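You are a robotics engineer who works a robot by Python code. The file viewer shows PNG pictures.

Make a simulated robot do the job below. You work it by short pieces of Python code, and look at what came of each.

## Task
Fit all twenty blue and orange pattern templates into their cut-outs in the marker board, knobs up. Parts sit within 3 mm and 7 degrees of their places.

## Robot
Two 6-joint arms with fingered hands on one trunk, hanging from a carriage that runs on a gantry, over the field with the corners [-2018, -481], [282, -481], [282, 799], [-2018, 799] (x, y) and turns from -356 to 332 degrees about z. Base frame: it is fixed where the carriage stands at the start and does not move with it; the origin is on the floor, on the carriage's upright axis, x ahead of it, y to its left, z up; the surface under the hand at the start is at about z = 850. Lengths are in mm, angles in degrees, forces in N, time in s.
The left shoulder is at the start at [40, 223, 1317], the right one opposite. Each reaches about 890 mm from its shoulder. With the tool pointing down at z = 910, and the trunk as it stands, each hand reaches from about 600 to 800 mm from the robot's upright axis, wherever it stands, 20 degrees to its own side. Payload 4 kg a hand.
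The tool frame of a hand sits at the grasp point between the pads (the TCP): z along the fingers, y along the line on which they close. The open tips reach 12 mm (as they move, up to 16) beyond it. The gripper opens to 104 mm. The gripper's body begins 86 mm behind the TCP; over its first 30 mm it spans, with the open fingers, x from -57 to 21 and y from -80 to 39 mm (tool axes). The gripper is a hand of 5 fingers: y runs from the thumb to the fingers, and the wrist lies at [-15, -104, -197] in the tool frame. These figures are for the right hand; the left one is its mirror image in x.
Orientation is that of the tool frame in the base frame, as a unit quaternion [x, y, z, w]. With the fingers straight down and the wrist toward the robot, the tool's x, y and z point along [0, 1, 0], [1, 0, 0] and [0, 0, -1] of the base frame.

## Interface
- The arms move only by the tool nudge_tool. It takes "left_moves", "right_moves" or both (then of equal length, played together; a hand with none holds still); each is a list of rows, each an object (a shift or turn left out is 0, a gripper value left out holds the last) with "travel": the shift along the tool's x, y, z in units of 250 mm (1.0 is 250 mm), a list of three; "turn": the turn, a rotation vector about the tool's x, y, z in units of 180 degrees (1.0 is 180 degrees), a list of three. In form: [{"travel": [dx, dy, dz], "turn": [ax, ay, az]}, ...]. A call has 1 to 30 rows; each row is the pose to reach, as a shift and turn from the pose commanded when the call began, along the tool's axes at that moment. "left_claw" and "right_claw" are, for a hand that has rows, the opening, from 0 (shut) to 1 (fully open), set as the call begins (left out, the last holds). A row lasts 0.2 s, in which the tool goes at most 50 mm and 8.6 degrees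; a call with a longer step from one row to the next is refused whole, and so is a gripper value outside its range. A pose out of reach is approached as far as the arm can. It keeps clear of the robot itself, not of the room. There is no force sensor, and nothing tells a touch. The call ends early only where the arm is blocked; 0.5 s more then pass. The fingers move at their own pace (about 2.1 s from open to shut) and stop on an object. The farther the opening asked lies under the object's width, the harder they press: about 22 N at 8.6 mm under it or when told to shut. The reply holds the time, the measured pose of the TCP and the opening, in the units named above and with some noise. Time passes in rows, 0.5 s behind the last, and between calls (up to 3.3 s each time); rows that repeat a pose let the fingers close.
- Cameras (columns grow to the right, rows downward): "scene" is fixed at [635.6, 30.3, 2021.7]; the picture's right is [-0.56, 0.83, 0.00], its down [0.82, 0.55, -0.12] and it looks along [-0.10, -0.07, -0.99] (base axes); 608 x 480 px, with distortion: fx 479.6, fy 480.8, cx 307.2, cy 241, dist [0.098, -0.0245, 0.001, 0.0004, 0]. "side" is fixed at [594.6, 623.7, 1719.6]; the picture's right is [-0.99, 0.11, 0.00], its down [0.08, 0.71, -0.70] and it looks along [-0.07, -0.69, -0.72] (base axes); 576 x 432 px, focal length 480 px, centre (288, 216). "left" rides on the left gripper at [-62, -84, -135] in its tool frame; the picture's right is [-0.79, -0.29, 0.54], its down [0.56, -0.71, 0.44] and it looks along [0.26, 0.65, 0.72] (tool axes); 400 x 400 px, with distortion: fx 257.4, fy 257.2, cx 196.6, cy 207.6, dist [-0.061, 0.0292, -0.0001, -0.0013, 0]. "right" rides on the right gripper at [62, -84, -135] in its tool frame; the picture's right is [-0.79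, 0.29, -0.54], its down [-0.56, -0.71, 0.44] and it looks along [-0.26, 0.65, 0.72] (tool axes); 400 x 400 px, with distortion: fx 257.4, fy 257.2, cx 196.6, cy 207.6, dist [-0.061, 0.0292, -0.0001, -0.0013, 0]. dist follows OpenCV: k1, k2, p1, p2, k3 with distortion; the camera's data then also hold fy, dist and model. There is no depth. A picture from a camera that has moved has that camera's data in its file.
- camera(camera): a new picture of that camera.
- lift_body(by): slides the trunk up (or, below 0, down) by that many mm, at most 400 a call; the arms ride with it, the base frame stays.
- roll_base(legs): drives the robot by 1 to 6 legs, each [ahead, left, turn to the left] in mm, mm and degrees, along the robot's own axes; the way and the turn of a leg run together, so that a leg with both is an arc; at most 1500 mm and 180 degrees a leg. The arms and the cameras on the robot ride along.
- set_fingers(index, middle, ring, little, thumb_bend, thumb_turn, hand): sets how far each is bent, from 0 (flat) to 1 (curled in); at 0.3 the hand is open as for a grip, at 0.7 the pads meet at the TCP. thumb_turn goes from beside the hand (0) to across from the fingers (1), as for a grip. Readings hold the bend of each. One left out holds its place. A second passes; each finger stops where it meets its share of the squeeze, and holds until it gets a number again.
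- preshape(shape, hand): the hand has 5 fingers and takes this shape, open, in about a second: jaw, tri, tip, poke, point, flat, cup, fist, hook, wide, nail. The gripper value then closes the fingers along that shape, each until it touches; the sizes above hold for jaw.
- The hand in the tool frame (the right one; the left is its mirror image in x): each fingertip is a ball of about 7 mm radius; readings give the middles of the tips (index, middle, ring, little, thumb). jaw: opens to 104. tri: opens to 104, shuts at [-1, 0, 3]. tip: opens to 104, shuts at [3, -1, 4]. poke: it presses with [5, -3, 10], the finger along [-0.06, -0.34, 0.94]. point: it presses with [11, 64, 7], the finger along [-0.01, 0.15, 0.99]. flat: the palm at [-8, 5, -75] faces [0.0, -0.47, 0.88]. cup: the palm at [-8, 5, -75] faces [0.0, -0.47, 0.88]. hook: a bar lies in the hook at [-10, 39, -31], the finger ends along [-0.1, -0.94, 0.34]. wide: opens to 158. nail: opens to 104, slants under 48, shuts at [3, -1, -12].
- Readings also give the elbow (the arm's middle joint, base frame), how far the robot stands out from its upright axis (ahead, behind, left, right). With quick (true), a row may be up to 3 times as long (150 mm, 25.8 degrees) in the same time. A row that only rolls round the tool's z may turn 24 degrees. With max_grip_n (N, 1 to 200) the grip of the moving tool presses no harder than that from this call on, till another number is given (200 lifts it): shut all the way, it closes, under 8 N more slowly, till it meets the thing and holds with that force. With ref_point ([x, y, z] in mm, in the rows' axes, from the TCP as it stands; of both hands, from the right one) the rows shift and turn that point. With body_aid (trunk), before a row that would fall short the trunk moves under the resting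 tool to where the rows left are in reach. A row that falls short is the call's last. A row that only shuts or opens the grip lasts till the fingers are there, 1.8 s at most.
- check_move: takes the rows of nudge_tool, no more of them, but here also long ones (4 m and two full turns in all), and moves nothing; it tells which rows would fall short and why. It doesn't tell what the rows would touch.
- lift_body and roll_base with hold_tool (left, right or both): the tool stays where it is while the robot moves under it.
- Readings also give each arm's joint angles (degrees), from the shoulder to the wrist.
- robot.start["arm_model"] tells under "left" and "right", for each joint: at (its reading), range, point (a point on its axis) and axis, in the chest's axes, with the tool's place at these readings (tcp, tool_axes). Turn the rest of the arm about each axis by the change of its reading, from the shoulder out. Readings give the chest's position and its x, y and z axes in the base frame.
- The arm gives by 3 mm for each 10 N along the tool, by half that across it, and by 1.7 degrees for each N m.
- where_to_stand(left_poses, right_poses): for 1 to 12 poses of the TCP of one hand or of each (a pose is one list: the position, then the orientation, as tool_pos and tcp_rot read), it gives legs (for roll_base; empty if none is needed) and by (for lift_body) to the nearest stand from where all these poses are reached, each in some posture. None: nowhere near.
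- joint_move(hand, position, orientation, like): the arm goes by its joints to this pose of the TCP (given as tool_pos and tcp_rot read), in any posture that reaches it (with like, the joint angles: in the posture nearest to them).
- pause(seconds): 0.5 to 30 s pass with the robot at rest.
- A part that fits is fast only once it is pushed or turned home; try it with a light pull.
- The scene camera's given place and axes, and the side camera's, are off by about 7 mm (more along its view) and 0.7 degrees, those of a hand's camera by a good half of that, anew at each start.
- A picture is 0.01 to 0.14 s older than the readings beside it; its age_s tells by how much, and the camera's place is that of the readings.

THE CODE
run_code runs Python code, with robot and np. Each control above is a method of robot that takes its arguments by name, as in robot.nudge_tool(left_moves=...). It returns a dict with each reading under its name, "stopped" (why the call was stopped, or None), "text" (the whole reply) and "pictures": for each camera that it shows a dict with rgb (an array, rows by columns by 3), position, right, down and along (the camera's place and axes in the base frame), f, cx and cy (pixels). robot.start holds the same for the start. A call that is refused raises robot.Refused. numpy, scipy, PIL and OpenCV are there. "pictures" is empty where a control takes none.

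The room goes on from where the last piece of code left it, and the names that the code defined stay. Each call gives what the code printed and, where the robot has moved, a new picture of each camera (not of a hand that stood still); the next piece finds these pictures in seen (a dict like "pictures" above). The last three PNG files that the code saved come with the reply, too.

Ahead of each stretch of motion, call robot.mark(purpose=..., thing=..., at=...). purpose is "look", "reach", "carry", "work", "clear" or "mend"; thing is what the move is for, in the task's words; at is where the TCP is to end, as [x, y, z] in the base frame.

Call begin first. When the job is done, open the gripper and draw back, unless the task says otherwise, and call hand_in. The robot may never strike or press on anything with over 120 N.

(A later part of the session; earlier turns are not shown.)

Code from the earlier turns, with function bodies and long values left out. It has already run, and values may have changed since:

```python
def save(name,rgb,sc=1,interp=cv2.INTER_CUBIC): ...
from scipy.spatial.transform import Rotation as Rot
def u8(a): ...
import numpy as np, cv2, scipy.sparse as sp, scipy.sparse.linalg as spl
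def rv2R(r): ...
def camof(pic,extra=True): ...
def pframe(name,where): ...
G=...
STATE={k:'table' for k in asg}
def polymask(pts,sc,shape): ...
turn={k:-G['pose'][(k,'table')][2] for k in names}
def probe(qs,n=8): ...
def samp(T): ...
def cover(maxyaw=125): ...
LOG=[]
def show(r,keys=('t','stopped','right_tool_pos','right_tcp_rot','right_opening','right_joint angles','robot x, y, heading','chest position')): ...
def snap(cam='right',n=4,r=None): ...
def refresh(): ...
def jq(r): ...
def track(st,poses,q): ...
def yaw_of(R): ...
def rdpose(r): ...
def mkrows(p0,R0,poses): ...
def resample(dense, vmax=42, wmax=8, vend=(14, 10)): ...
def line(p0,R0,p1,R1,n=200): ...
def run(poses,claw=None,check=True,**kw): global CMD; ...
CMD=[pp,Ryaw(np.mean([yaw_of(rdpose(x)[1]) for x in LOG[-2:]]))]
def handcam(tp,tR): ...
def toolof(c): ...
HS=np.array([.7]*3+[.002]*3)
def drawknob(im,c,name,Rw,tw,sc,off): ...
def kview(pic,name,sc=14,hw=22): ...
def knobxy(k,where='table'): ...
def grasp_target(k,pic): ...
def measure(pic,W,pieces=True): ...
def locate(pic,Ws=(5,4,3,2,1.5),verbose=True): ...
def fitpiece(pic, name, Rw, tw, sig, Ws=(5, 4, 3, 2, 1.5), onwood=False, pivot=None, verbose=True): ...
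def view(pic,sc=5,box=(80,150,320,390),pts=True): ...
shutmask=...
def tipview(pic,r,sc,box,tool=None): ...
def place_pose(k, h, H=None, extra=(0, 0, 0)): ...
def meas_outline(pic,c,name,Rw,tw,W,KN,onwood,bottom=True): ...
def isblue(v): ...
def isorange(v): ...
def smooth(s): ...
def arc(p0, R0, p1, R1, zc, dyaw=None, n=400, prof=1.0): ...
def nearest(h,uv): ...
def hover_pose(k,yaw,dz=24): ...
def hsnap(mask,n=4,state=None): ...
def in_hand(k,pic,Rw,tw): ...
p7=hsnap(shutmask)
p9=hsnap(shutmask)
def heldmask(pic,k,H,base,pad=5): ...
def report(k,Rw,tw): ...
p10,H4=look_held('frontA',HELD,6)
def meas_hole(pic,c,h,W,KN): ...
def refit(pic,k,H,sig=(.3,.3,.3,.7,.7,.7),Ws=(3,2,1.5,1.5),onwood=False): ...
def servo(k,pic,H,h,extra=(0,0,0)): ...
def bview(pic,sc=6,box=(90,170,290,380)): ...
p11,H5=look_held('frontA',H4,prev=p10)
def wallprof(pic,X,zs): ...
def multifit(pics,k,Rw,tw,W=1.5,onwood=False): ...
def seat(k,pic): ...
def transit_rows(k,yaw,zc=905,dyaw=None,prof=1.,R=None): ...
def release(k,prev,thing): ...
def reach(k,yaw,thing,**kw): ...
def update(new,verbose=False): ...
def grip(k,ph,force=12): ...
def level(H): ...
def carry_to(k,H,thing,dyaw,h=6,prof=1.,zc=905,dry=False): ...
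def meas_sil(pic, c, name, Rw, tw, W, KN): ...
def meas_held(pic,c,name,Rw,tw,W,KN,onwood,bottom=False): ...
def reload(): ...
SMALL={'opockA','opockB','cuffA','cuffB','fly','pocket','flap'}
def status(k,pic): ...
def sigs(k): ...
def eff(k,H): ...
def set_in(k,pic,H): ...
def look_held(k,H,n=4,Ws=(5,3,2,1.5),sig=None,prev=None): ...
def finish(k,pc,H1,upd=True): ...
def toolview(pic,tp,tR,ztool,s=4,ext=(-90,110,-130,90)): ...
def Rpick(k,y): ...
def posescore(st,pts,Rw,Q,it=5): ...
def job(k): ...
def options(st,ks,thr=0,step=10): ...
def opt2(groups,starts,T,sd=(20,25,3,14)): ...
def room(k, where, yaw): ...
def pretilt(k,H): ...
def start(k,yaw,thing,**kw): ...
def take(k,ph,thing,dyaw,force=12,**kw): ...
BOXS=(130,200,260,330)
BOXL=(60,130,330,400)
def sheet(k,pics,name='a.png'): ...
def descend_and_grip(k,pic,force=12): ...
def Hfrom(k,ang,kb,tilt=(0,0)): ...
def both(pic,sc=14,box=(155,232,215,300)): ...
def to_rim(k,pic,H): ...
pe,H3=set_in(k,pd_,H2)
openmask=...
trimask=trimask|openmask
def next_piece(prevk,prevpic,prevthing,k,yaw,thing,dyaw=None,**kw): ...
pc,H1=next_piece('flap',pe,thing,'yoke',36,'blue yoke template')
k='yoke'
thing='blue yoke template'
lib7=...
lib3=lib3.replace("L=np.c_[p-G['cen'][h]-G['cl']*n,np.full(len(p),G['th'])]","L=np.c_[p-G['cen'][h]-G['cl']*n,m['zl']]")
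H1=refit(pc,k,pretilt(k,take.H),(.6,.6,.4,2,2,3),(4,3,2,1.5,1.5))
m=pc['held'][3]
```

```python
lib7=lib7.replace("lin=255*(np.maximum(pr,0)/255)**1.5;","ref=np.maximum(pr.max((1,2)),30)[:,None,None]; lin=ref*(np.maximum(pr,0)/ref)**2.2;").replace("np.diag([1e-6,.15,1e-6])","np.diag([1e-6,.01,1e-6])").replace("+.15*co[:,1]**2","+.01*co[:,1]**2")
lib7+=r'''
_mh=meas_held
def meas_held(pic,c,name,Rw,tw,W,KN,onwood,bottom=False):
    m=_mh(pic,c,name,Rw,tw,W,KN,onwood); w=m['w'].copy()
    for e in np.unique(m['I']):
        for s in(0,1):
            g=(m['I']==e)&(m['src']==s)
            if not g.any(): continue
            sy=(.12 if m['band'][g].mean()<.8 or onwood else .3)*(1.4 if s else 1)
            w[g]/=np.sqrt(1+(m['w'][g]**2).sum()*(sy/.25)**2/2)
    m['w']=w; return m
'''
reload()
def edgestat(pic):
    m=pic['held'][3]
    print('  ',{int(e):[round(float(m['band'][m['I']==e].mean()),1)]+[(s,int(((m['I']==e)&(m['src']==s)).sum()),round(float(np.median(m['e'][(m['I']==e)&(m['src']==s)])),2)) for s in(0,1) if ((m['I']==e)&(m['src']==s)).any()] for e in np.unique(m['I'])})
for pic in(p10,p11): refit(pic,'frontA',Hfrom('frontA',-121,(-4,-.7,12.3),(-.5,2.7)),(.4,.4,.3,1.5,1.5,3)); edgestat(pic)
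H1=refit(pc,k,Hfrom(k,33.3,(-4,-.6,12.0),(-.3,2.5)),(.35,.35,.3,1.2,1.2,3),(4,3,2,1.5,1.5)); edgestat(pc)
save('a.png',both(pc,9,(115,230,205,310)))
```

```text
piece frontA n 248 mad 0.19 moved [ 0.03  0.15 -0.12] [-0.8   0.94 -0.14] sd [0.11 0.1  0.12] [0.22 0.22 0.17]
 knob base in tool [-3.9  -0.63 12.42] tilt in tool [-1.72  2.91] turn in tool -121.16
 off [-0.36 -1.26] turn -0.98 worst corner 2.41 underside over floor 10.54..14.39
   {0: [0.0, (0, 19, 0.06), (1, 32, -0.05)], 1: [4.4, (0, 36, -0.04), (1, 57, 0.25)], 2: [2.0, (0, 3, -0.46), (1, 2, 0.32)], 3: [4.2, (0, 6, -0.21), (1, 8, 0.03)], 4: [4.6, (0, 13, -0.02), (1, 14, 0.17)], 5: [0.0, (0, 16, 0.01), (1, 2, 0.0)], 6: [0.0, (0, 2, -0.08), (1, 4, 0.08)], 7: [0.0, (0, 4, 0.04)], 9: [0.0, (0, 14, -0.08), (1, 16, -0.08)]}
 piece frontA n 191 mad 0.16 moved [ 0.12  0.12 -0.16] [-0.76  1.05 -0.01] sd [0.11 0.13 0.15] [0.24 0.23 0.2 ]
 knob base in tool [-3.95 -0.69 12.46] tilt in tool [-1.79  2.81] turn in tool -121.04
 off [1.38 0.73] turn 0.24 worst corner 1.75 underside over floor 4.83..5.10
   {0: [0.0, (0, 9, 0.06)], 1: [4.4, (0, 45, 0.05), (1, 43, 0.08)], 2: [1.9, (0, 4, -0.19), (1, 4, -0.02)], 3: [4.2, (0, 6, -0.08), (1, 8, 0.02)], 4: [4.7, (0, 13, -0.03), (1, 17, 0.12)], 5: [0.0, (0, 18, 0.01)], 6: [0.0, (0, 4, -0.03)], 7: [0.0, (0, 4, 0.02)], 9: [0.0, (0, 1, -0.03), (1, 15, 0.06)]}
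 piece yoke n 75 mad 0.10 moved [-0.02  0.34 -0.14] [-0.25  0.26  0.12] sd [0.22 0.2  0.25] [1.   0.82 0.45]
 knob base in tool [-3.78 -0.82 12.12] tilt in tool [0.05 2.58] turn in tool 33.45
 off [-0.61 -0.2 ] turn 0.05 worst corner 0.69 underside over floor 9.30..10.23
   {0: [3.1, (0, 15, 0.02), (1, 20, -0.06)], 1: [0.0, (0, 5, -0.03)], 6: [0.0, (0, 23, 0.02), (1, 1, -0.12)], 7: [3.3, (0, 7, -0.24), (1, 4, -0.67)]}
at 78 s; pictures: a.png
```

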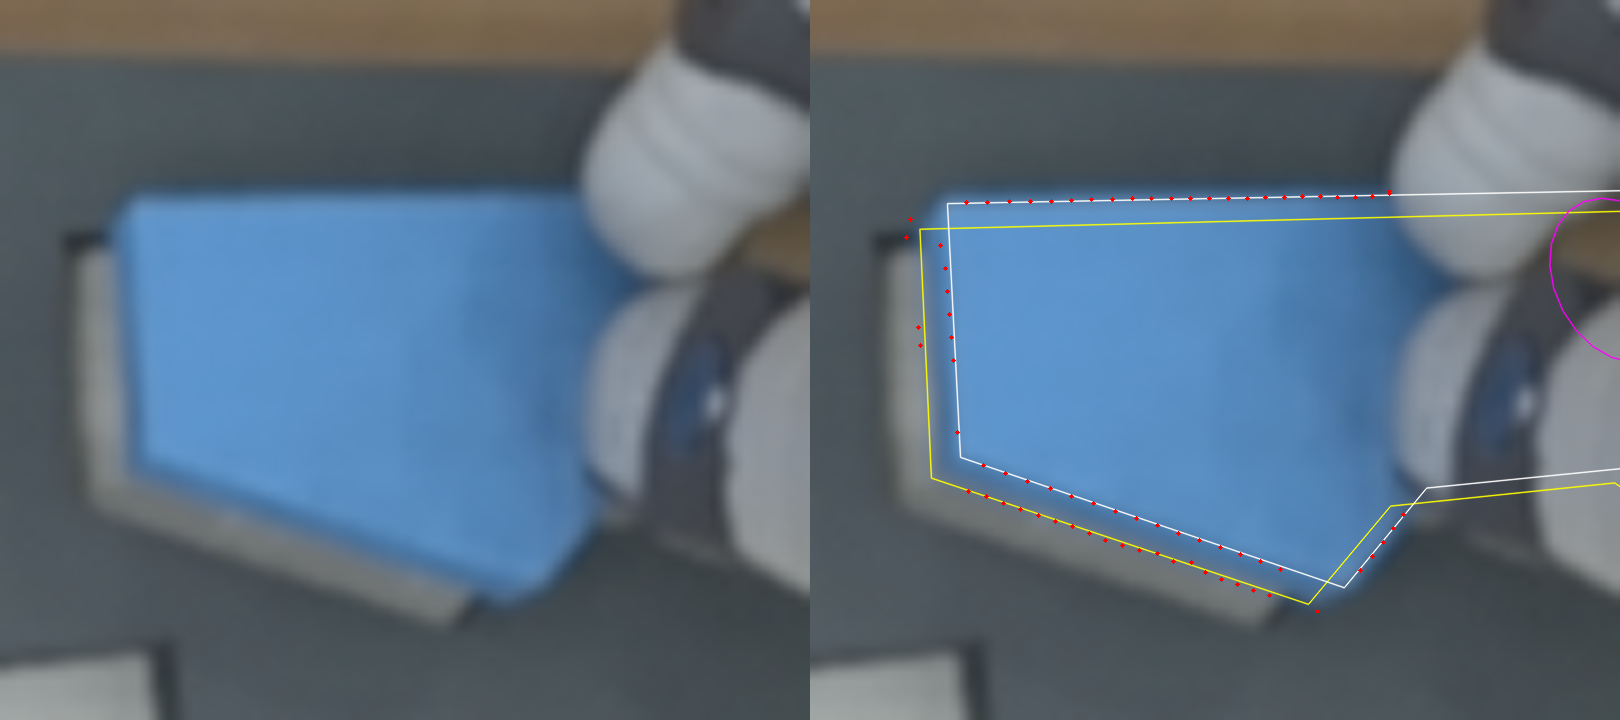

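```python
def angof(H): return float(np.degrees(np.arctan2(H[0][0,0],H[0][1,0])))
def kbof(k,H): return H[1]+H[0]@np.r_[G['knob'][k],G['th']]
def pretilt(k,H): return Hfrom(k,angof(level(H)),(-3.95,-.75,kbof(k,H)[2]+.15),(-.5,2.7))
def eff(k,H): return H
def sigs(k): return (.35,.35,.3,1,1,3)
def look_held(k,H,n=4,Ws=(5,3,2,1.5),sig=None,prev=None):
    pic=hsnap(shutmask,n); pic['mask']=heldmask(pic,k,H,shutmask,6)
    locate(pic,Ws)
    return pic,refit(pic,k,H,sig or sigs(k),Ws=(6,4,3,2,1.5,1.5))
def set_in(k,pic,H,gain=.45):
    tp,tR=toolof(camof(pic)); ep=gain*(tp-pic['cmd'][0]); eR=rv2R(gain*Rot.from_matrix(tR@pic['cmd'][1].T).as_rotvec())
    b,R=place_pose(k,-.3,H); b=b-ep; R=eR.T@R; w=Rot.from_matrix(R@CMD[1].T).as_rotvec(); n=int(np.ceil(np.degrees(np.linalg.norm(w))/5))
    top=max(b[2]+G['hd']+2.5,min(CMD[0][2],b[2]+G['hd']+3.5)); a=np.r_[b[:2],top]; n=max(n,1)
    ps=[(CMD[0]+(a-CMD[0])*i/n,rv2R(w*i/n)@CMD[1]) for i in range(1,n+1)]
    if np.linalg.norm((a-CMD[0])[:2])>1.5 or np.degrees(np.linalg.norm(w))>1.2: ps.append((b+[0,0,G['hd']+1.3],R))
    ps+=[(b+[0,0,3.2],R),(b,R)]
    run(ps,check=False)
    return look_held(k,H,sig=(.5,.5,.4,2,2,2))
pe,H3=set_in(k,pc,H1); sheet(k,[pe])
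```

```text
t 79.0 rows 3 tcp [ 752.5 -351.4  875. ] yaw -33.3 err [0.5 0.5 1.3] [0.09 0.05 0.12] open 2.6 stopped None
 located: n 264 mad 0.11 tool [ 752.33 -352.08  874.29] yaw -33.33 tilt [-2.06  1.23] minus cmd [ 0.33 -0.21  0.54] 0.08
 piece yoke n 58 mad 0.05 moved [ 0.21 -0.11 -0.04] [ 0.04  0.1  -0.08] sd [0.21 0.22 0.3 ] [1.34 0.77 0.51]
 knob base in tool [-3.77 -0.61 12.17] tilt in tool [0.08 2.68] turn in tool 33.38
 off [ 0.52 -0.2 ] turn 0.03 worst corner 0.58 underside over floor 0.17..0.51
at 79 s; pictures: scene, right, side, a.png
```

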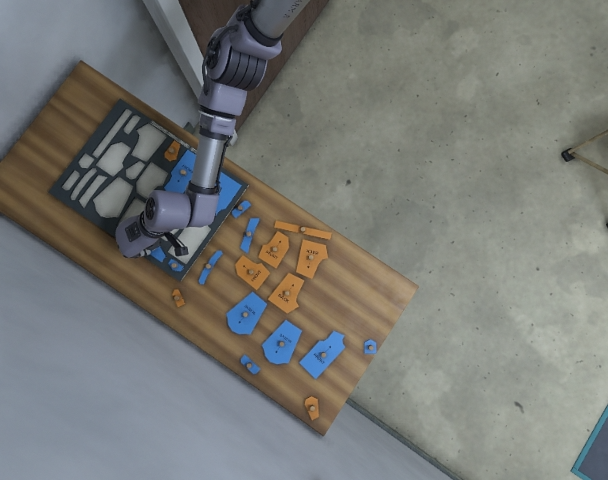

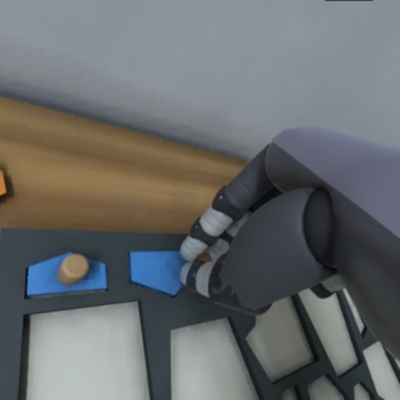

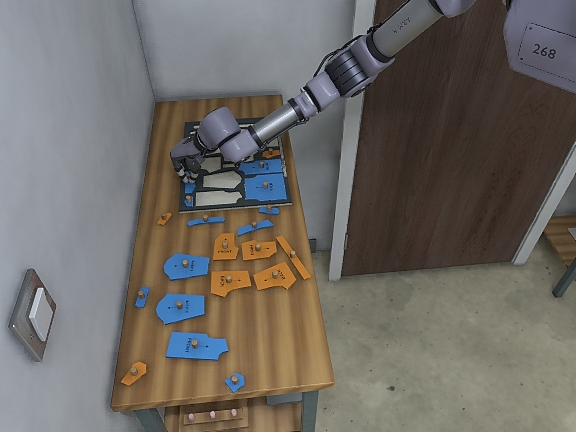

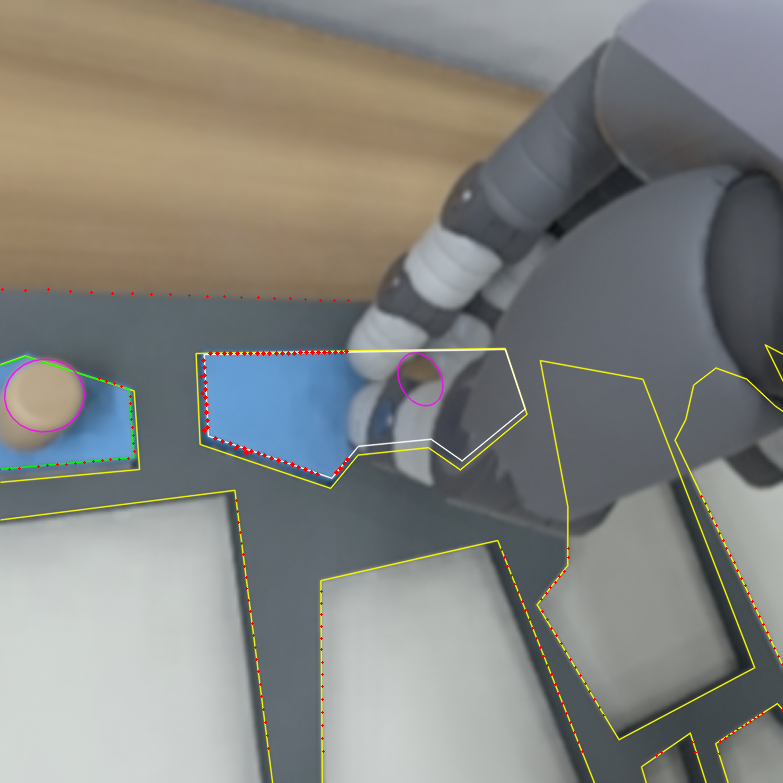

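```python
CUR=dict(k=k,pic=pe,thing=thing,H=H3)
def cycle(k,yaw,thing,dyaw=None,auto=True,**kw):
    pr=release(CUR['k'],CUR['pic'],CUR['thing'])
    w,lo,hi,mid=status(CUR['k'],pr); CUR['rel']=pr
    if not(hi<2.2 and w<2.2): sheet(CUR['k'],[pr]); raise RuntimeError('not seated')
    update([pr]); return cycle2(k,yaw,thing,dyaw,auto,**kw)
def cycle2(k,yaw,thing,dyaw=None,auto=True,**kw):
    ph=start(k,yaw,thing); CUR.update(k=k,thing=thing,ph=ph)
    return cycle3(dyaw,auto,**kw)
def cycle3(dyaw=None,auto=True,**kw):
    k,ph,thing=CUR['k'],CUR['ph'],CUR['thing']
    pc,H=take(k,ph,thing,turn[k] if dyaw is None else dyaw,**kw); pc['sig']=HS; update([pc]); H=refit(pc,k,pretilt(k,H),sigs(k) if k in SMALL else (.35,.35,.3,1.5,1.5,3),(3,2,1.5,1.5)); edgestat(pc)
    CUR.update(pic=pc,H=H); pics=[ph,take.pg,pc]; m=pc['held'][3]
    if auto and len(m['I'])>35 and np.median(np.abs(m['e']))<.25 and status(k,pc)[0]<5:
        pe,H=set_in(k,pc,H); CUR.update(pic=pe,H=H); pics.append(pe)
    sheet(k,pics)
cycle('obackB',3,'orange BACK template')
```

```text
t 80.7 rows 1 tcp [ 752.4 -351.4  874.8] yaw -33.3 err [0.4 0.5 1.1] [0.09 0.05 0.12] open 26.2 stopped None
 located: n 249 mad 0.10 tool [ 752.1  -352.01  874.15] yaw -33.35 tilt [-2.06  1.23] minus cmd [ 0.11 -0.14  0.41] 0.05
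 piece yoke n 61 mad 0.06 moved [ 0.31 -0.32  0.18] [ 0.02 -0.15  0.03] sd [0.28 0.35 0.85] [1.23 0.87 0.48]
 off [ 0.87 -0.51] turn 0.06 worst corner 1.05 underside over floor 0.13..0.22
room 40.8 55.4
path margin 17
t 83.9 rows 13 tcp [551.6 -16.4 893.4] yaw 3.2 err [-0.8  1.   1.1] [-0.25  0.07  0.16] open 24.7 stopped None
 located: n 592 mad 0.14 tool [551.82 -16.77 891.84] yaw 3.01 tilt [-0.09  0.24] minus cmd [-0.56  0.65 -0.49] 0.01
correction [  0.53  -0.64 -23.5 ]
t 85.1 rows 3 tcp [552.9 -16.5 869.7] yaw 3.2 err [-0.   1.6  0.9] [-0.17  0.16  0.16] open 24.7 stopped None
t 86.4 rows 1 tcp [553.  -16.5 869.9] yaw 3.2 err [0.1 1.6 1.1] [-0.16 -0.    0.16] open 4.3 stopped None
[[5.8, 5.6, 2.6], [-10.1, 8.9, 3.8], [-0.1, -12.0, 2.7]]
 located: n 460 mad 0.12 tool [553.33 -17.18 868.53] yaw 2.99 tilt [-0.06  0.13] minus cmd [ 0.42  0.88 -0.3 ] -0.01
 piece obackB n 120 mad 0.12 moved [-0.18 -0.2   0.05] [ 0.03 -0.06 -0.45] sd [0.09 0.08 0.18] [0.25 0.2  0.13]
 knob base in tool [-3.74 -1.33 12.57] tilt in tool [-0.16 -0.01] turn in tool 16.63
rows 14 margins [17, 20, 30, 37, 40, 39, 38, 37, 35, 30, 26, 22, 19, 18] end [-19.  49.  65.  14. -30.  68.] yaw -16.6
t 89.9 rows 14 tcp [ 707.6 -423.2  886.5] yaw -16.5 err [-1.9  0.8  1.6] [-0.32  0.14  0.11] open 4.3 stopped None
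[[5.8, 5.6, 2.6], [-10.1, 8.9, 3.8], [1.3, -10.1, 2.4]]
 located: n 376 mad 0.13 tool [ 708.45 -423.98  885.99] yaw -16.56 tilt [-2.4   1.57] minus cmd [-1.01  0.02  1.09] 0.05
 piece obackB n 164 mad 0.35 moved [-0.28 -0.64  0.09] [ 3.15  1.29 -2.82] sd [0.15 0.18 0.27] [0.44 0.16 0.24]
 knob base in tool [-4.19 -1.18 12.6 ] tilt in tool [-3.19  4.78] turn in tool 13.90
 off [-1.61  0.09] turn -2.75 worst corner 3.64 underside over floor 9.33..13.93
 piece obackB n 159 mad 0.31 moved [-0.29 -0.21 -0.04] [ 1.64  0.97 -0.4 ] sd [0.13 0.2  0.22] [0.72 0.18 0.28]
 knob base in tool [-4.02 -1.2  12.76] tilt in tool [-1.79  4.09] turn in tool 13.56
 off [-1.47  0.12] turn -3.08 worst corner 3.78 underside over floor 10.04..12.74
   {0: [1.6, (0, 2, 0.22), (1, 10, 1.02)], 1: [0.0, (0, 8, -0.04)], 2: [4.2, (0, 6, 1.12), (1, 23, 1.27)], 3: [2.3, (0, 26, -0.15), (1, 25, -0.05)], 4: [0.0, (0, 10, 0.03)], 5: [0.0, (0, 10, 0.01), (1, 1, 0.07)], 6: [2.6, (0, 16, -0.11), (1, 22, 0.46)]}
t 90.9 rows 4 tcp [ 710.4 -422.2  874.7] yaw -13.5 err [0.5 1.5 1. ] [-0.02  0.37 -0.08] open 4.2 stopped None
 located: n 407 mad 0.13 tool [ 710.57 -423.2   874.5 ] yaw -13.51 tilt [-3.37  2.62] minus cmd [0.63 0.45 0.78] -0.07
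 piece obackB n 152 mad 0.14 moved [-0.15 -0.35  0.29] [ 0.19 -0.09  0.22] sd [0.09 0.11 0.21] [0.43 0.18 0.16]
 knob base in tool [-4.38 -1.23 12.48] tilt in tool [-2.    4.04] turn in tool 13.78
 off [0.82 0.2 ] turn 0.12 worst corner 0.92 underside over floor 0.11..0.51
at 91 s; pictures: scene, right, side, a.png
```

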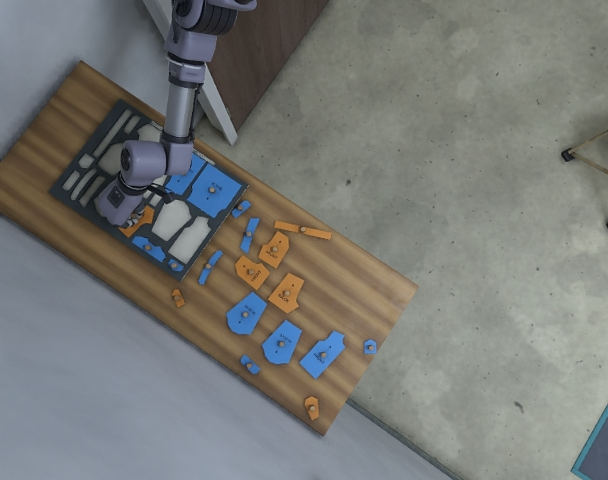

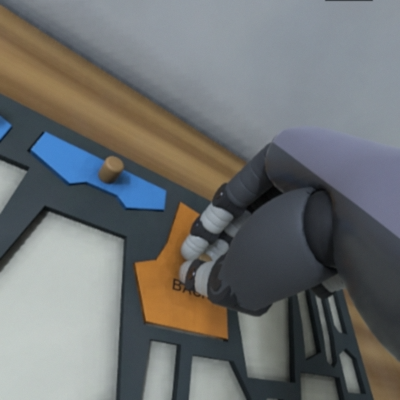

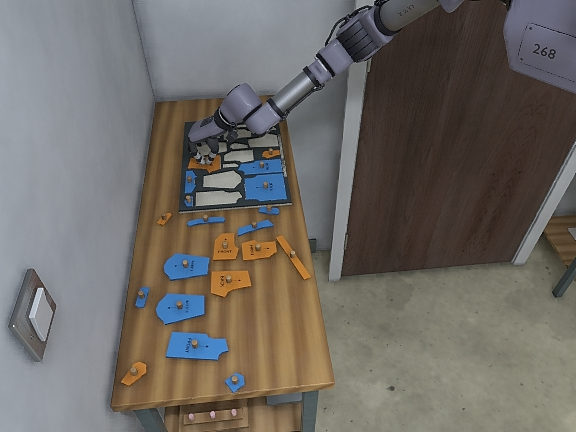

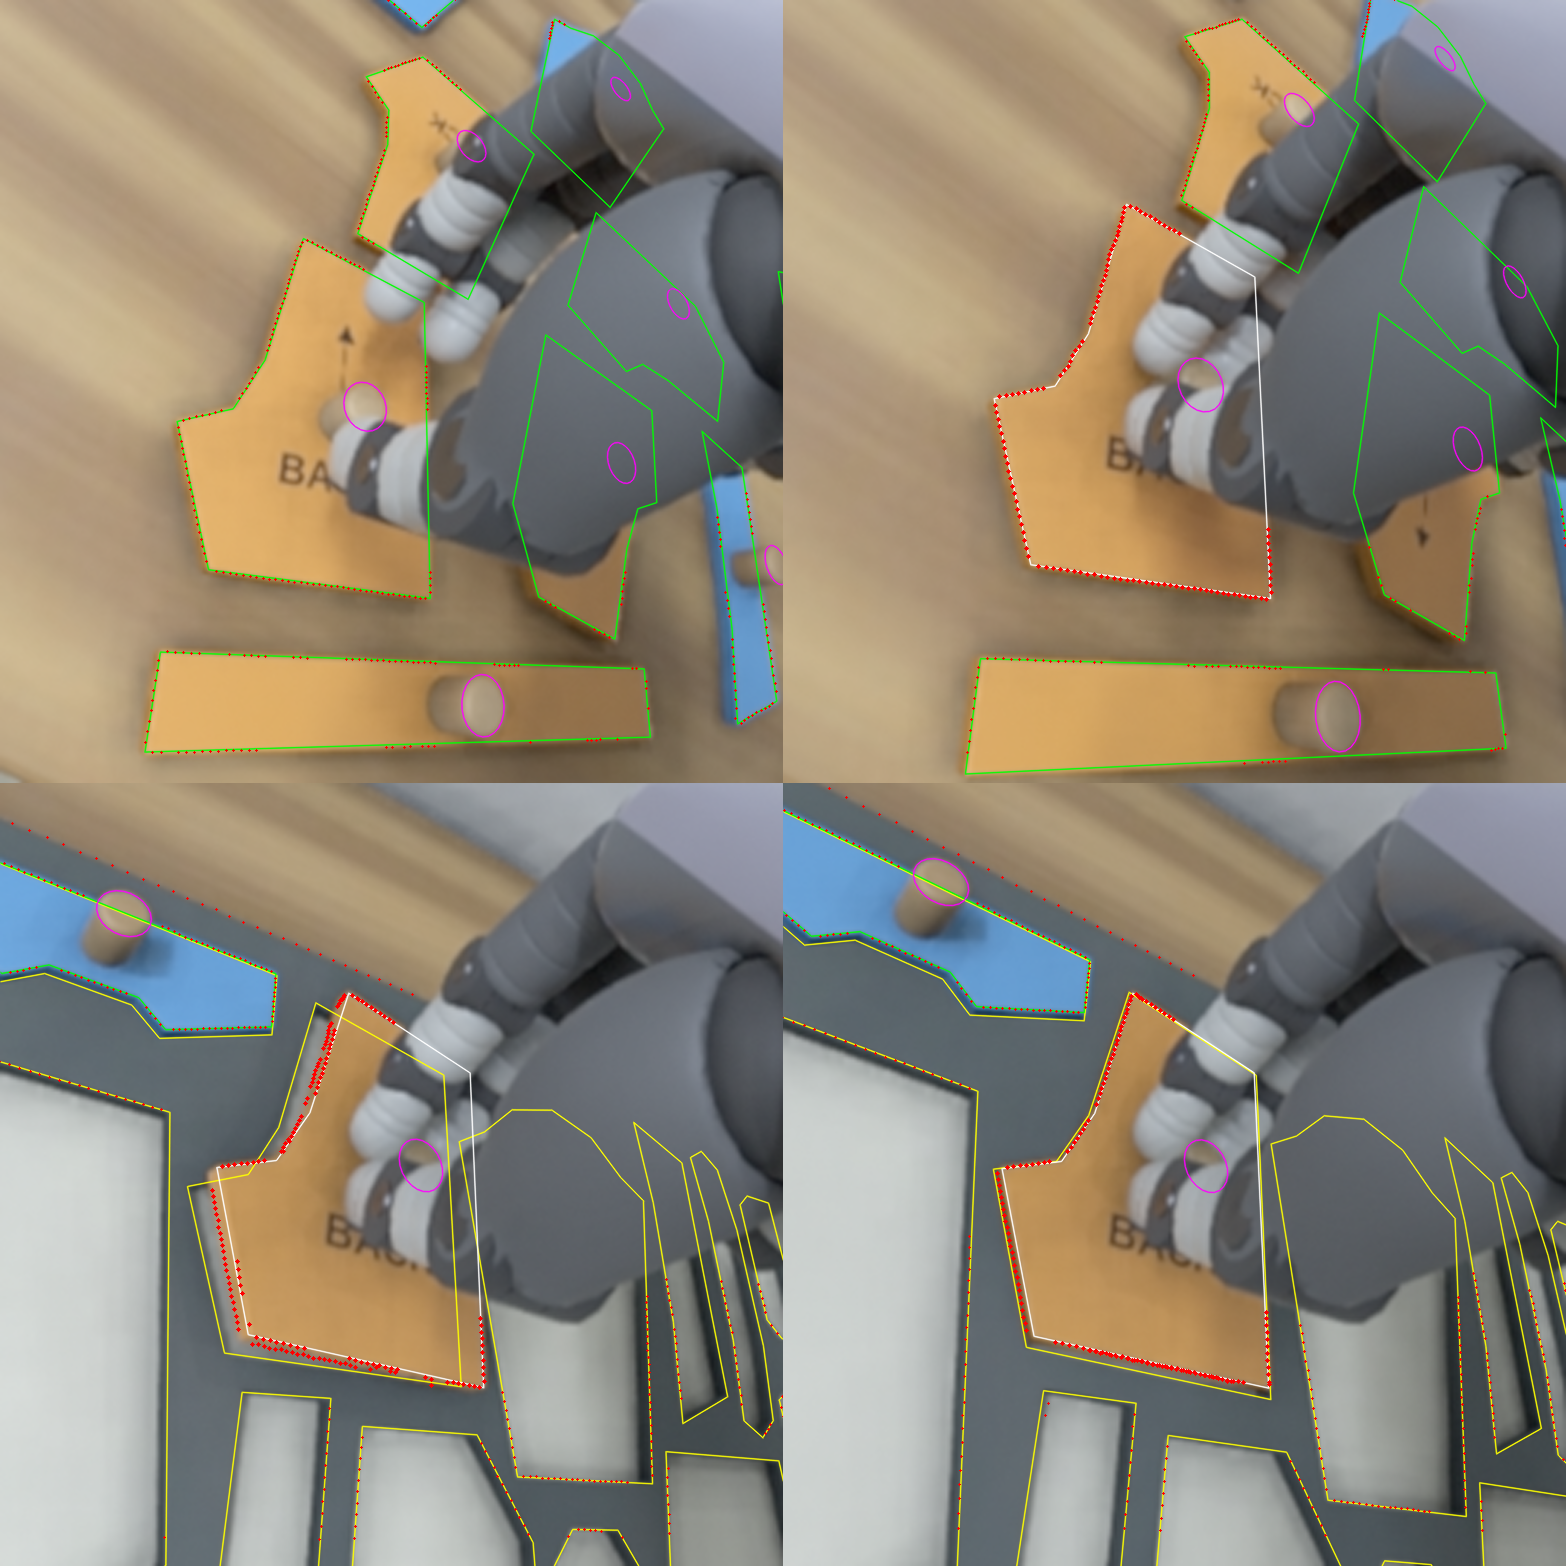

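```python
cycle('ofrontA',25,'orange FRONT template')
```

```text
t 92.5 rows 1 tcp [ 711.6 -422.9  875.9] yaw -13.5 err [1.7 0.8 2.2] [-0.02  0.37 -0.08] open 24.6 stopped None
 located: n 390 mad 0.14 tool [ 711.34 -423.52  875.52] yaw -13.50 tilt [-3.39  2.65] minus cmd [1.4  0.14 1.8 ] -0.05
 piece obackB n 155 mad 0.17 moved [-0.23 -0.25  0.3 ] [0.07 0.02 0.22] sd [0.1  0.13 0.25] [0.4  0.2  0.15]
 off [ 0.58 -0.04] turn 0.35 worst corner 0.81 underside over floor 0.25..0.35
room 35.1 92.0
path margin 16
t 95.2 rows 11 tcp [ 657.7 -116.4  892.1] yaw 25.1 err [-2.2  0.6 -0.2] [0.   0.   0.07] open 22.8 stopped None
 located: n 767 mad 0.13 tool [ 658.23 -116.81  892.4 ] yaw 24.83 tilt [ 0.04 -0.15] minus cmd [-1.62  0.16  0.11] -0.17
correction [  1.54  -0.07 -23.97]
t 96.1 rows 3 tcp [ 660.6 -117.1  868.4] yaw 24.9 err [-0.8 -0.1  0.1] [ 0.16  0.04 -0.09] open 22.8 stopped None
t 97.4 rows 1 tcp [ 660.4 -117.4  868.5] yaw 24.9 err [-1.  -0.4  0.2] [ 0.16  0.04 -0.09] open 1.5 stopped None
[[6.4, 7.7, 3.8], [-10.0, 11.7, 4.4], [-0.3, -8.9, 3.3]]
 located: n 646 mad 0.10 tool [ 660.29 -117.18  867.78] yaw 24.78 tilt [ 0.06 -0.17] minus cmd [-1.1  -0.13 -0.55] -0.22
 piece ofrontA n 86 mad 0.09 moved [1.83 0.13 0.02] [ 0.03  0.09 -0.84] sd [0.11 0.08 0.2 ] [0.3  0.61 0.18]
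 knob base in tool [-3.46  1.24 11.91] tilt in tool [0.12 0.09] turn in tool 60.89
Traceback (most recent call last):
  File "code79", line 7, in cycle
    update([pr]); return cycle2(k,yaw,thing,dyaw,auto,**kw)
                         ~~~~~~^^^^^^^^^^^^^^^^^^^^^^^^^^^^
  File "code79", line 10, in cycle2
    return cycle3(dyaw,auto,**kw)
  File "code79", line 13, in cycle3
    pc,H=take(k,ph,thing,turn[k] if dyaw is None else dyaw,**kw); pc['sig']=HS; update([pc]); H=refit(pc,k,pretilt(k,H),sigs(k) if k in SMALL else (.35,.35,.3,1.5,1.5,3),(3,2,1.5,1.5)); edgestat(pc)
         ~~~~^^^^^^^^^^^^^^^^^^^^^^^^^^^^^^^^^^^^^^^^^^^^^^^^^^^
  File "code69", line 22, in take
    assert np.linalg.norm(kb-[-3.5,-.5,12.3])<2.2 and LOG[-1]['right_opening']>1.5
           ^^^^^^^^^^^^^^^^^^^^^^^^^^^^^^^^^^^^^^^^^^^^^^^^^^^^^^^^^^^^^^^^^^^^^^^
AssertionError
at 97 s; pictures: scene, right, side
```

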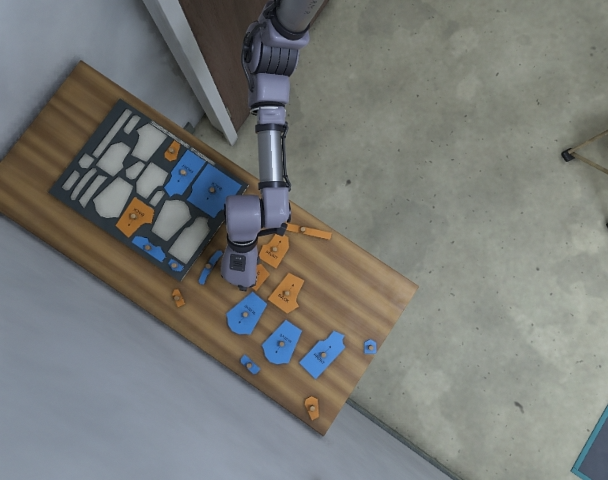

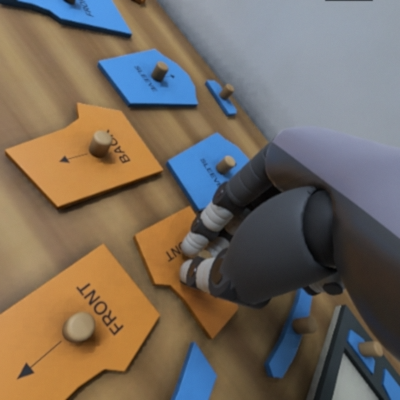

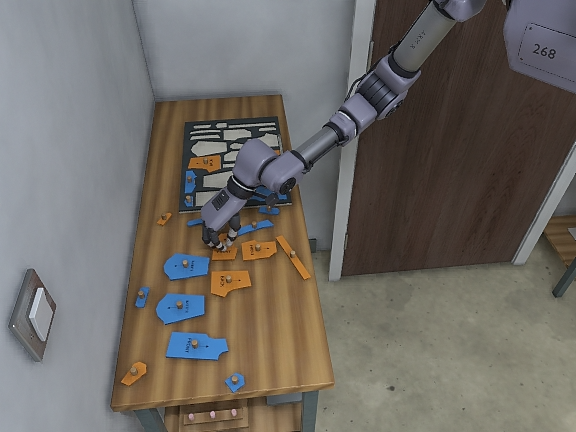

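```python
def descend_and_grip(k,pic,force=12):
    tg=grasp_target(k,pic); tp,_=toolof(camof(pic)); tg=tg+.35*(tp-CMD[0]); R=CMD[1]
    run([(tg+[0,0,11],R),(tg+[0,0,3],R),(tg,R)],check=False)
    r=run([tuple(CMD)]*2,claw=0,check=False,max_grip_n=force); print(np.array(r['right_fingertips'])[[0,1,4]].tolist())
    STATE[k]=None; return r
def gripok(k,H):
    f=np.array(LOG[-1]['right_fingertips']); return np.linalg.norm(kbof(k,H)-[-3.5,-.3,12.3])<2.6 and f[1,1]-f[4,1]>14.5
def take(k,ph,thing,dyaw,force=12,gripped=False,**kw):
    if not gripped: take.pg,take.H=grip(k,ph,force)
    assert gripok(k,take.H)
    H=pretilt(k,take.H); carry_to(k,H,thing,dyaw,**kw)
    return look_held(k,H,4,sig=(.5,.5,.3,1,1,4) if k in SMALL else (.6,.6,.4,2,2,4))
run([tuple(CMD)],check=False); print(np.array(LOG[-1]['right_fingertips'])[[0,1,4]].tolist())
cycle3(gripped=True)
```

```text
t 98.0 rows 1 tcp [ 660.5 -117.2  868.7] yaw 24.9 err [-0.9 -0.2  0.4] [ 0.06  0.1  -0.09] open 0.0 stopped None
[[6.4, 7.7, 3.8], [-10.0, 11.7, 4.4], [-0.3, -8.9, 3.3]]
Traceback (most recent call last):
  File "code81", line 15, in <module>
    cycle3(gripped=True)
    ~~~~~~^^^^^^^^^^^^^^
  File "code79", line 13, in cycle3
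    pc,H=take(k,ph,thing,turn[k] if dyaw is None else dyaw,**kw); pc['sig']=HS; update([pc]); H=refit(pc,k,pretilt(k,H),sigs(k) if k in SMALL else (.35,.35,.3,1.5,1.5,3),(3,2,1.5,1.5)); edgestat(pc)
         ~~~~^^^^^^^^^^^^^^^^^^^^^^^^^^^^^^^^^^^^^^^^^^^^^^^^^^^
  File "code81", line 11, in take
    assert gripok(k,take.H)
                    ^^^^^^
AttributeError: 'function' object has no attribute 'H'
at 98 s; pictures: scene, side
```

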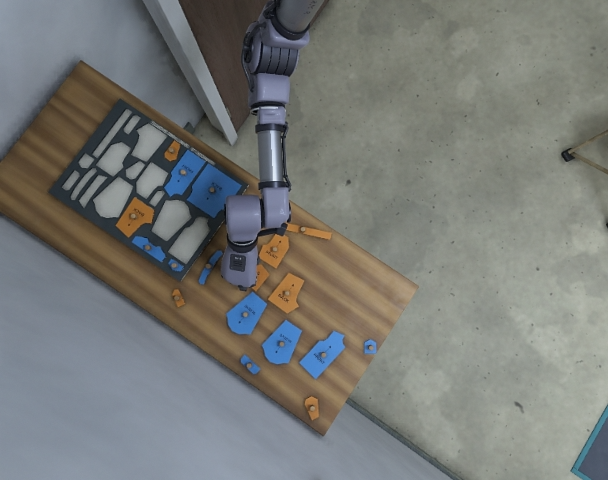

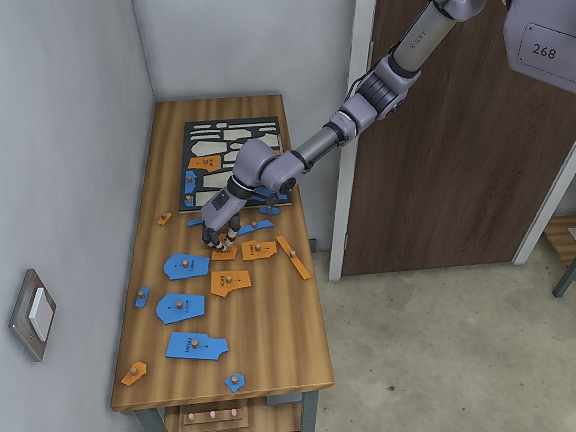

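```python
k='ofrontA'; pg=hsnap(shutmask); Rw,tw=pframe(k,'table'); tp,tR=toolof(camof(pg))
pg['mask']=heldmask(pg,k,[tR.T@Rw,tR.T@(tw-tp)],shutmask,3); locate(pg,(4,3,2,1.5)); pg['mask']=shutmask
Rw,tw=fitpiece(pg,k,Rw,tw,np.array([2,2,.25,.7,.7,8.]),Ws=(6,4,3,2,1.5),onwood=True); take.H=in_hand(k,pg,Rw,tw); take.pg=pg
print([ (l['t'],l['right_opening'],l['right_bend']) for l in LOG[-3:]]); print(LOG[-1]['text'][LOG[-1]['text'].find('right_opening'):][:400])
print([(l['right_opening'],l['right_bend']) for l in LOG if l['right_opening']<6][-12:])
box=(165,215,245,305); save('a.png',np.hstack([u8(cv2.resize(p['img'][box[1]:box[3],box[0]:box[2]],None,fx=9,fy=9,interpolation=cv2.INTER_CUBIC)) for p in(pg,p7)]))
```

```text
located: n 649 mad 0.09 tool [ 660.47 -116.93  868.02] yaw 24.79 tilt [-0.01 -0.19] minus cmd [-0.93  0.11 -0.3 ] -0.21
 piece ofrontA n 87 mad 0.09 moved [2.27 0.37 0.06] [ 0.08  0.11 -1.41] sd [0.11 0.08 0.19] [0.28 0.61 0.17]
 knob base in tool [-3.56  1.47 12.12] tilt in tool [0.05 0.15] turn in tool 60.30
[(96.1, 22.8, [0.61, 0.61, 0.95, 0.96, 0.62, 1.0]), (97.4, 1.5, [0.7, 0.67, 0.96, 0.98, 0.7, 1.0]), (98.0, 0.0, [0.7, 0.67, 1.0, 1.0, 0.7, 1.0])]
right_opening: 0.0
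right_shape: tri
right_bend: [0.7, 0.67, 1.0, 1.0, 0.7, 1.0]
right_fingertips: [[6.4, 7.7, 3.8], [-10.0, 11.7, 4.4], [-26.2, -7.0, -63.2], [-42.0, -8.8, -68.4], [-0.3, -8.9, 3.3]]
right_joint angles: [-3.7, 25.6, 0.0, 83.8, 16.0, -44.6, 16.6]
right_elbow: [280.5, -294.7, 1132.0]
right joints allow a turn about the tool's z of: [140.0, -100.0]
trunk travel left (down, up): [-617.
[(3.4, [0.7, 0.68, 0.95, 0.96, 0.67, 1.0]), (3.4, [0.71, 0.68, 1.0, 1.0, 0.68, 1.0]), (3.5, [0.71, 0.68, 1.0, 1.0, 0.68, 1.0]), (3.2, [0.71, 0.68, 1.0, 1.0, 0.68, 1.0]), (4.8, [0.7, 0.69, 0.98, 0.99, 0.67, 1.0]), (2.6, [0.7, 0.69, 1.0, 1.0, 0.68, 1.0]), (2.6, [0.7, 0.69, 1.0, 1.0, 0.68, 1.0]), (4.3, [0.71, 0.68, 0.96, 0.97, 0.67, 1.0]), (4.3, [0.71, 0.68, 1.0, 1.0, 0.67, 1.0]), (4.2, [0.71, 0.68, 1.0, 1.0, 0.67, 1.0]), (1.5, [0.7, 0.67, 0.96, 0.98, 0.7, 1.0]), (0.0, [0.7, 0.67, 1.0, 1.0, 0.7, 1.0])]
at 98 s; pictures: a.png
```

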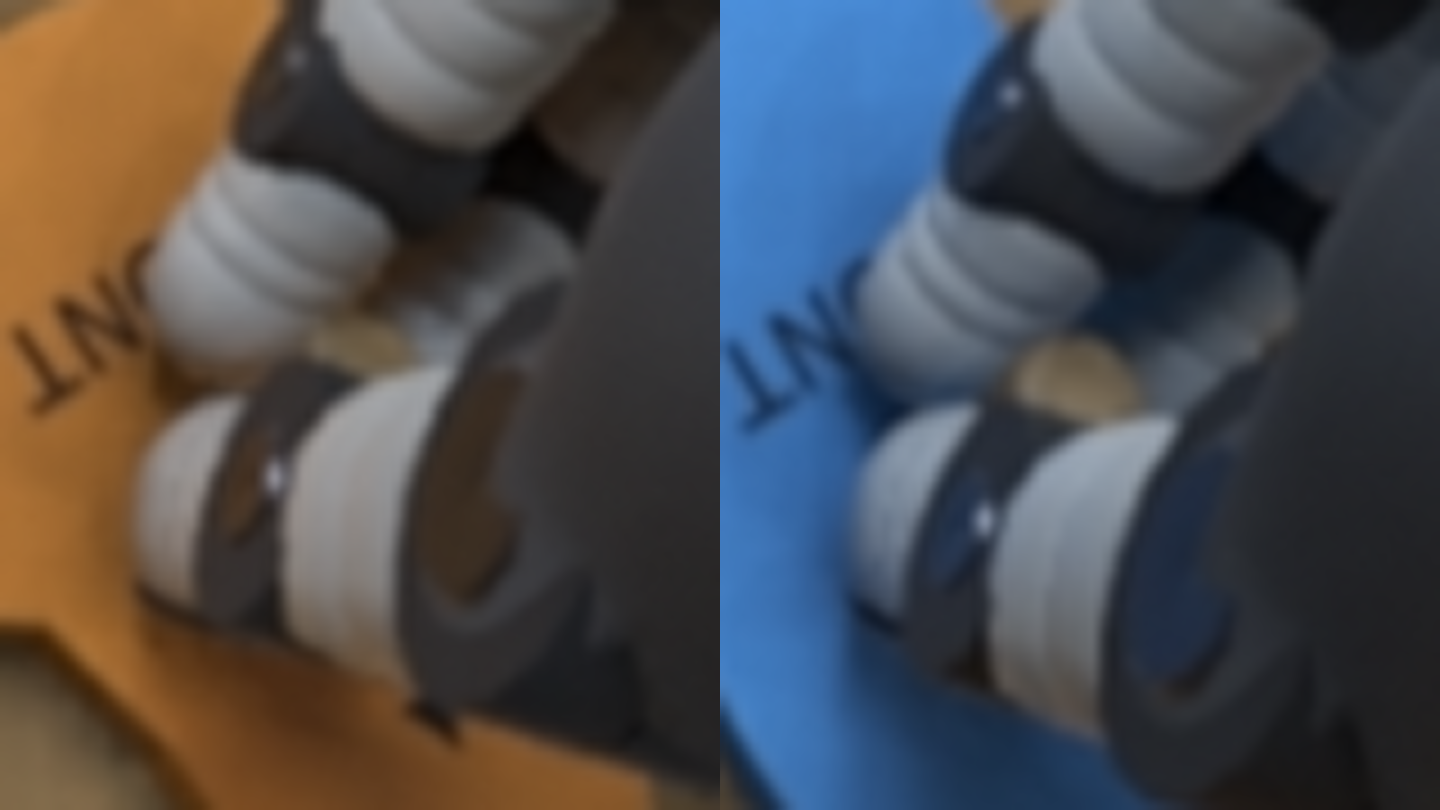

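```python
pp,pR=place_pose(k,0,take.H); robot.mark(purpose='carry',thing=CUR['thing'],at=[float(a) for a in pp])
r=run([(CMD[0]+[0,0,z],CMD[1]) for z in(3,11,22)],check=False,claw=0,max_grip_n=15); print(np.array(r['right_fingertips'])[[0,1,4]].tolist(),r['right_bend'])
pq=hsnap(shutmask); pq['mask']=heldmask(pq,k,take.H,shutmask,6); locate(pq)
Hq=refit(pq,k,take.H,(1,1,.5,3,3,4),(6,4,3,2,1.5),onwood=True)
save('a.png',np.hstack([u8(cv2.resize(p['img'][box[1]:box[3],box[0]:box[2]],None,fx=9,fy=9,interpolation=cv2.INTER_CUBIC)) for p in(pq,p9)]))
```

```text
t 99.0 rows 3 tcp [ 662.  -117.3  890.9] yaw 24.9 err [ 0.6 -0.3  0.6] [ 0.16  0.04 -0.09] open 0.0 stopped None
[[6.4, 7.7, 3.8], [-10.0, 11.7, 4.4], [0.0, -8.2, 3.1]] [0.7, 0.67, 1.0, 1.0, 0.7, 1.0]
 located: n 700 mad 0.08 tool [ 661.68 -117.67  890.37] yaw 24.76 tilt [-0.  -0.2] minus cmd [ 0.29 -0.63  0.05] -0.24
 piece ofrontA n 92 mad 0.14 moved [-1.94  0.28 -0.01] [ 1.14 -1.42 -2.13] sd [0.18 0.15 0.27] [0.48 0.36 0.27]
 knob base in tool [-2.43  0.12 12.13] tilt in tool [-0.37 -1.63] turn in tool 58.19
at 99 s; pictures: scene, right, side, a.png
```

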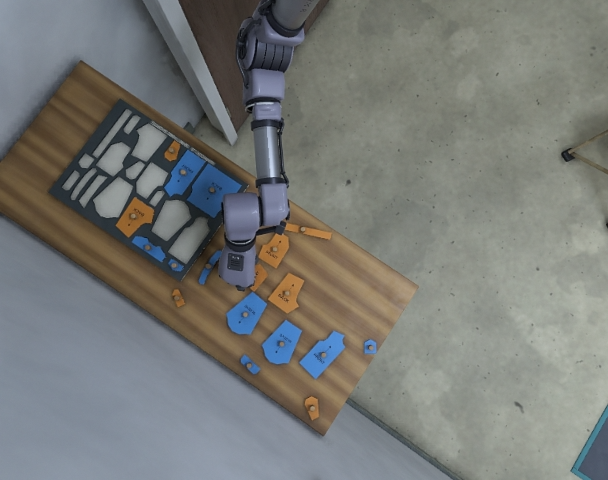

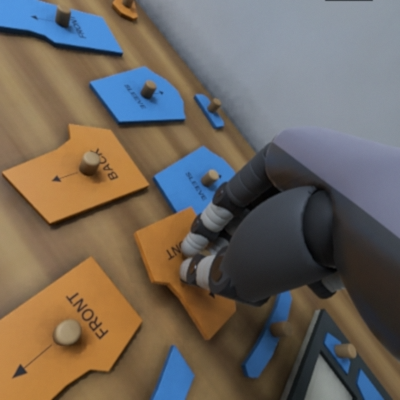

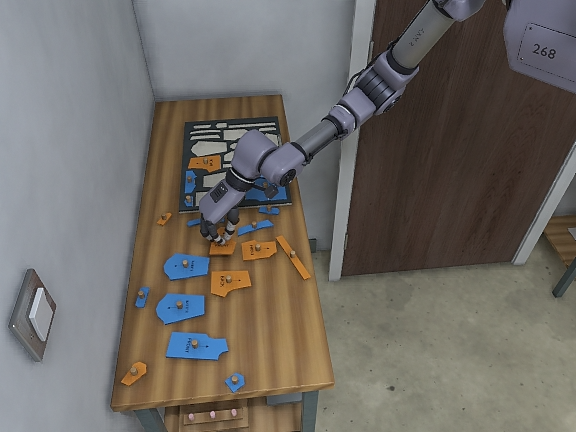

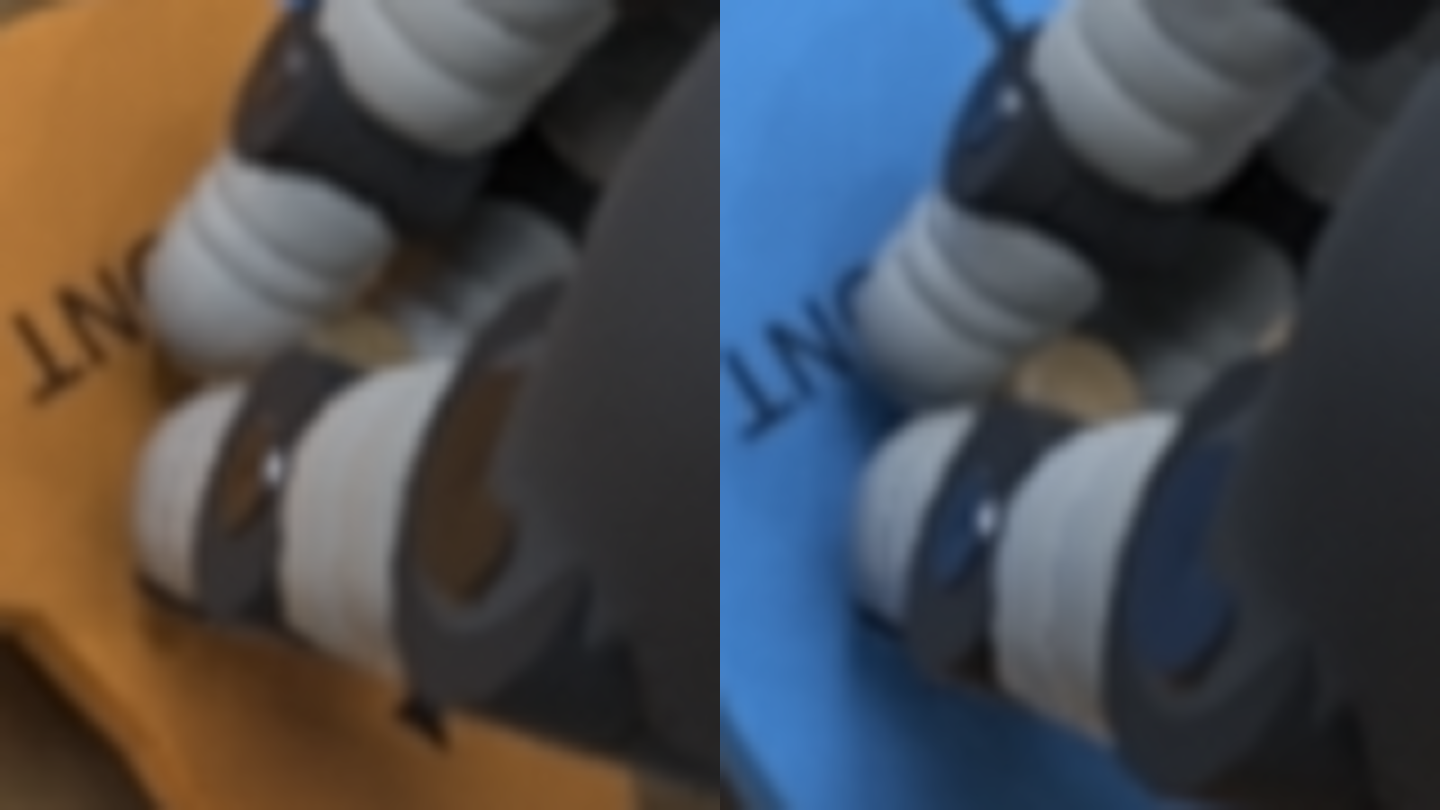

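```python
H=Hfrom(k,59.5,(-3.6,1.8,12.2),(0,-.5))
carry_to(k,H,CUR['thing'],turn[k],h=7)
pc,H1=look_held(k,H,4,sig=(.8,.8,.4,2.5,2.5,4)); pc['sig']=HS; update([pc]); H1=refit(pc,k,H1,(.8,.8,.4,2.5,2.5,4),(2,1.5,1.5)); edgestat(pc)
save('a.png',both(pc,6,(120,195,255,350)))
```

```text
rows 14 margins [35, 36, 36, 35, 35, 35, 35, 31, 28, 25, 24, 24, 25, 24] end [-34.  56.  67.  22. -46. 109.] yaw -59.5
t 102.4 rows 14 tcp [ 624.2 -551.6  885.1] yaw -59.3 err [ 1.6  1.7 -0.2] [-0.05  0.09  0.24] open 0.0 stopped None
[[6.1, 5.8, 2.4], [-10.0, 11.7, 4.4], [0.0, -8.2, 3.1]]
 located: n 498 mad 0.15 tool [ 623.88 -553.43  884.55] yaw -59.28 tilt [ 0.2  -0.16] minus cmd [ 1.28 -0.1  -0.7 ] 0.22
 piece ofrontA n 124 mad 0.15 moved [-0.17 -0.84 -0.28] [3.16 0.06 0.78] sd [0.17 0.16 0.2 ] [0.49 0.48 0.25]
 knob base in tool [-3.92  1.98 12.46] tilt in tool [-1.55  2.26] turn in tool 60.28
 off [ 1.12 -0.23] turn 1.00 worst corner 1.68 underside over floor 9.09..11.99
 piece ofrontA n 124 mad 0.12 moved [ 0.02 -0.11 -0.12] [ 0.09 -0.02  0.03] sd [0.16 0.16 0.2 ] [0.5  0.47 0.23]
 knob base in tool [-3.95  2.07 12.58] tilt in tool [-1.61  2.32] turn in tool 60.31
 off [ 1.08 -0.28] turn 1.01 worst corner 1.66 underside over floor 9.00..12.06
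   {0: [2.4, (0, 1, -0.67), (1, 5, 0.22)], 1: [4.3, (1, 8, 0.18)], 2: [4.5, (0, 11, -0.69), (1, 20, 0.01)], 3: [0.0, (0, 16, 0.0)], 5: [0.0, (0, 4, -0.03), (1, 5, 0.02)], 6: [0.0, (0, 13, 0.0), (1, 1, 0.23)], 7: [4.2, (0, 15, -0.32), (1, 25, 0.07)]}
at 102 s; pictures: scene, right, side, a.png
```

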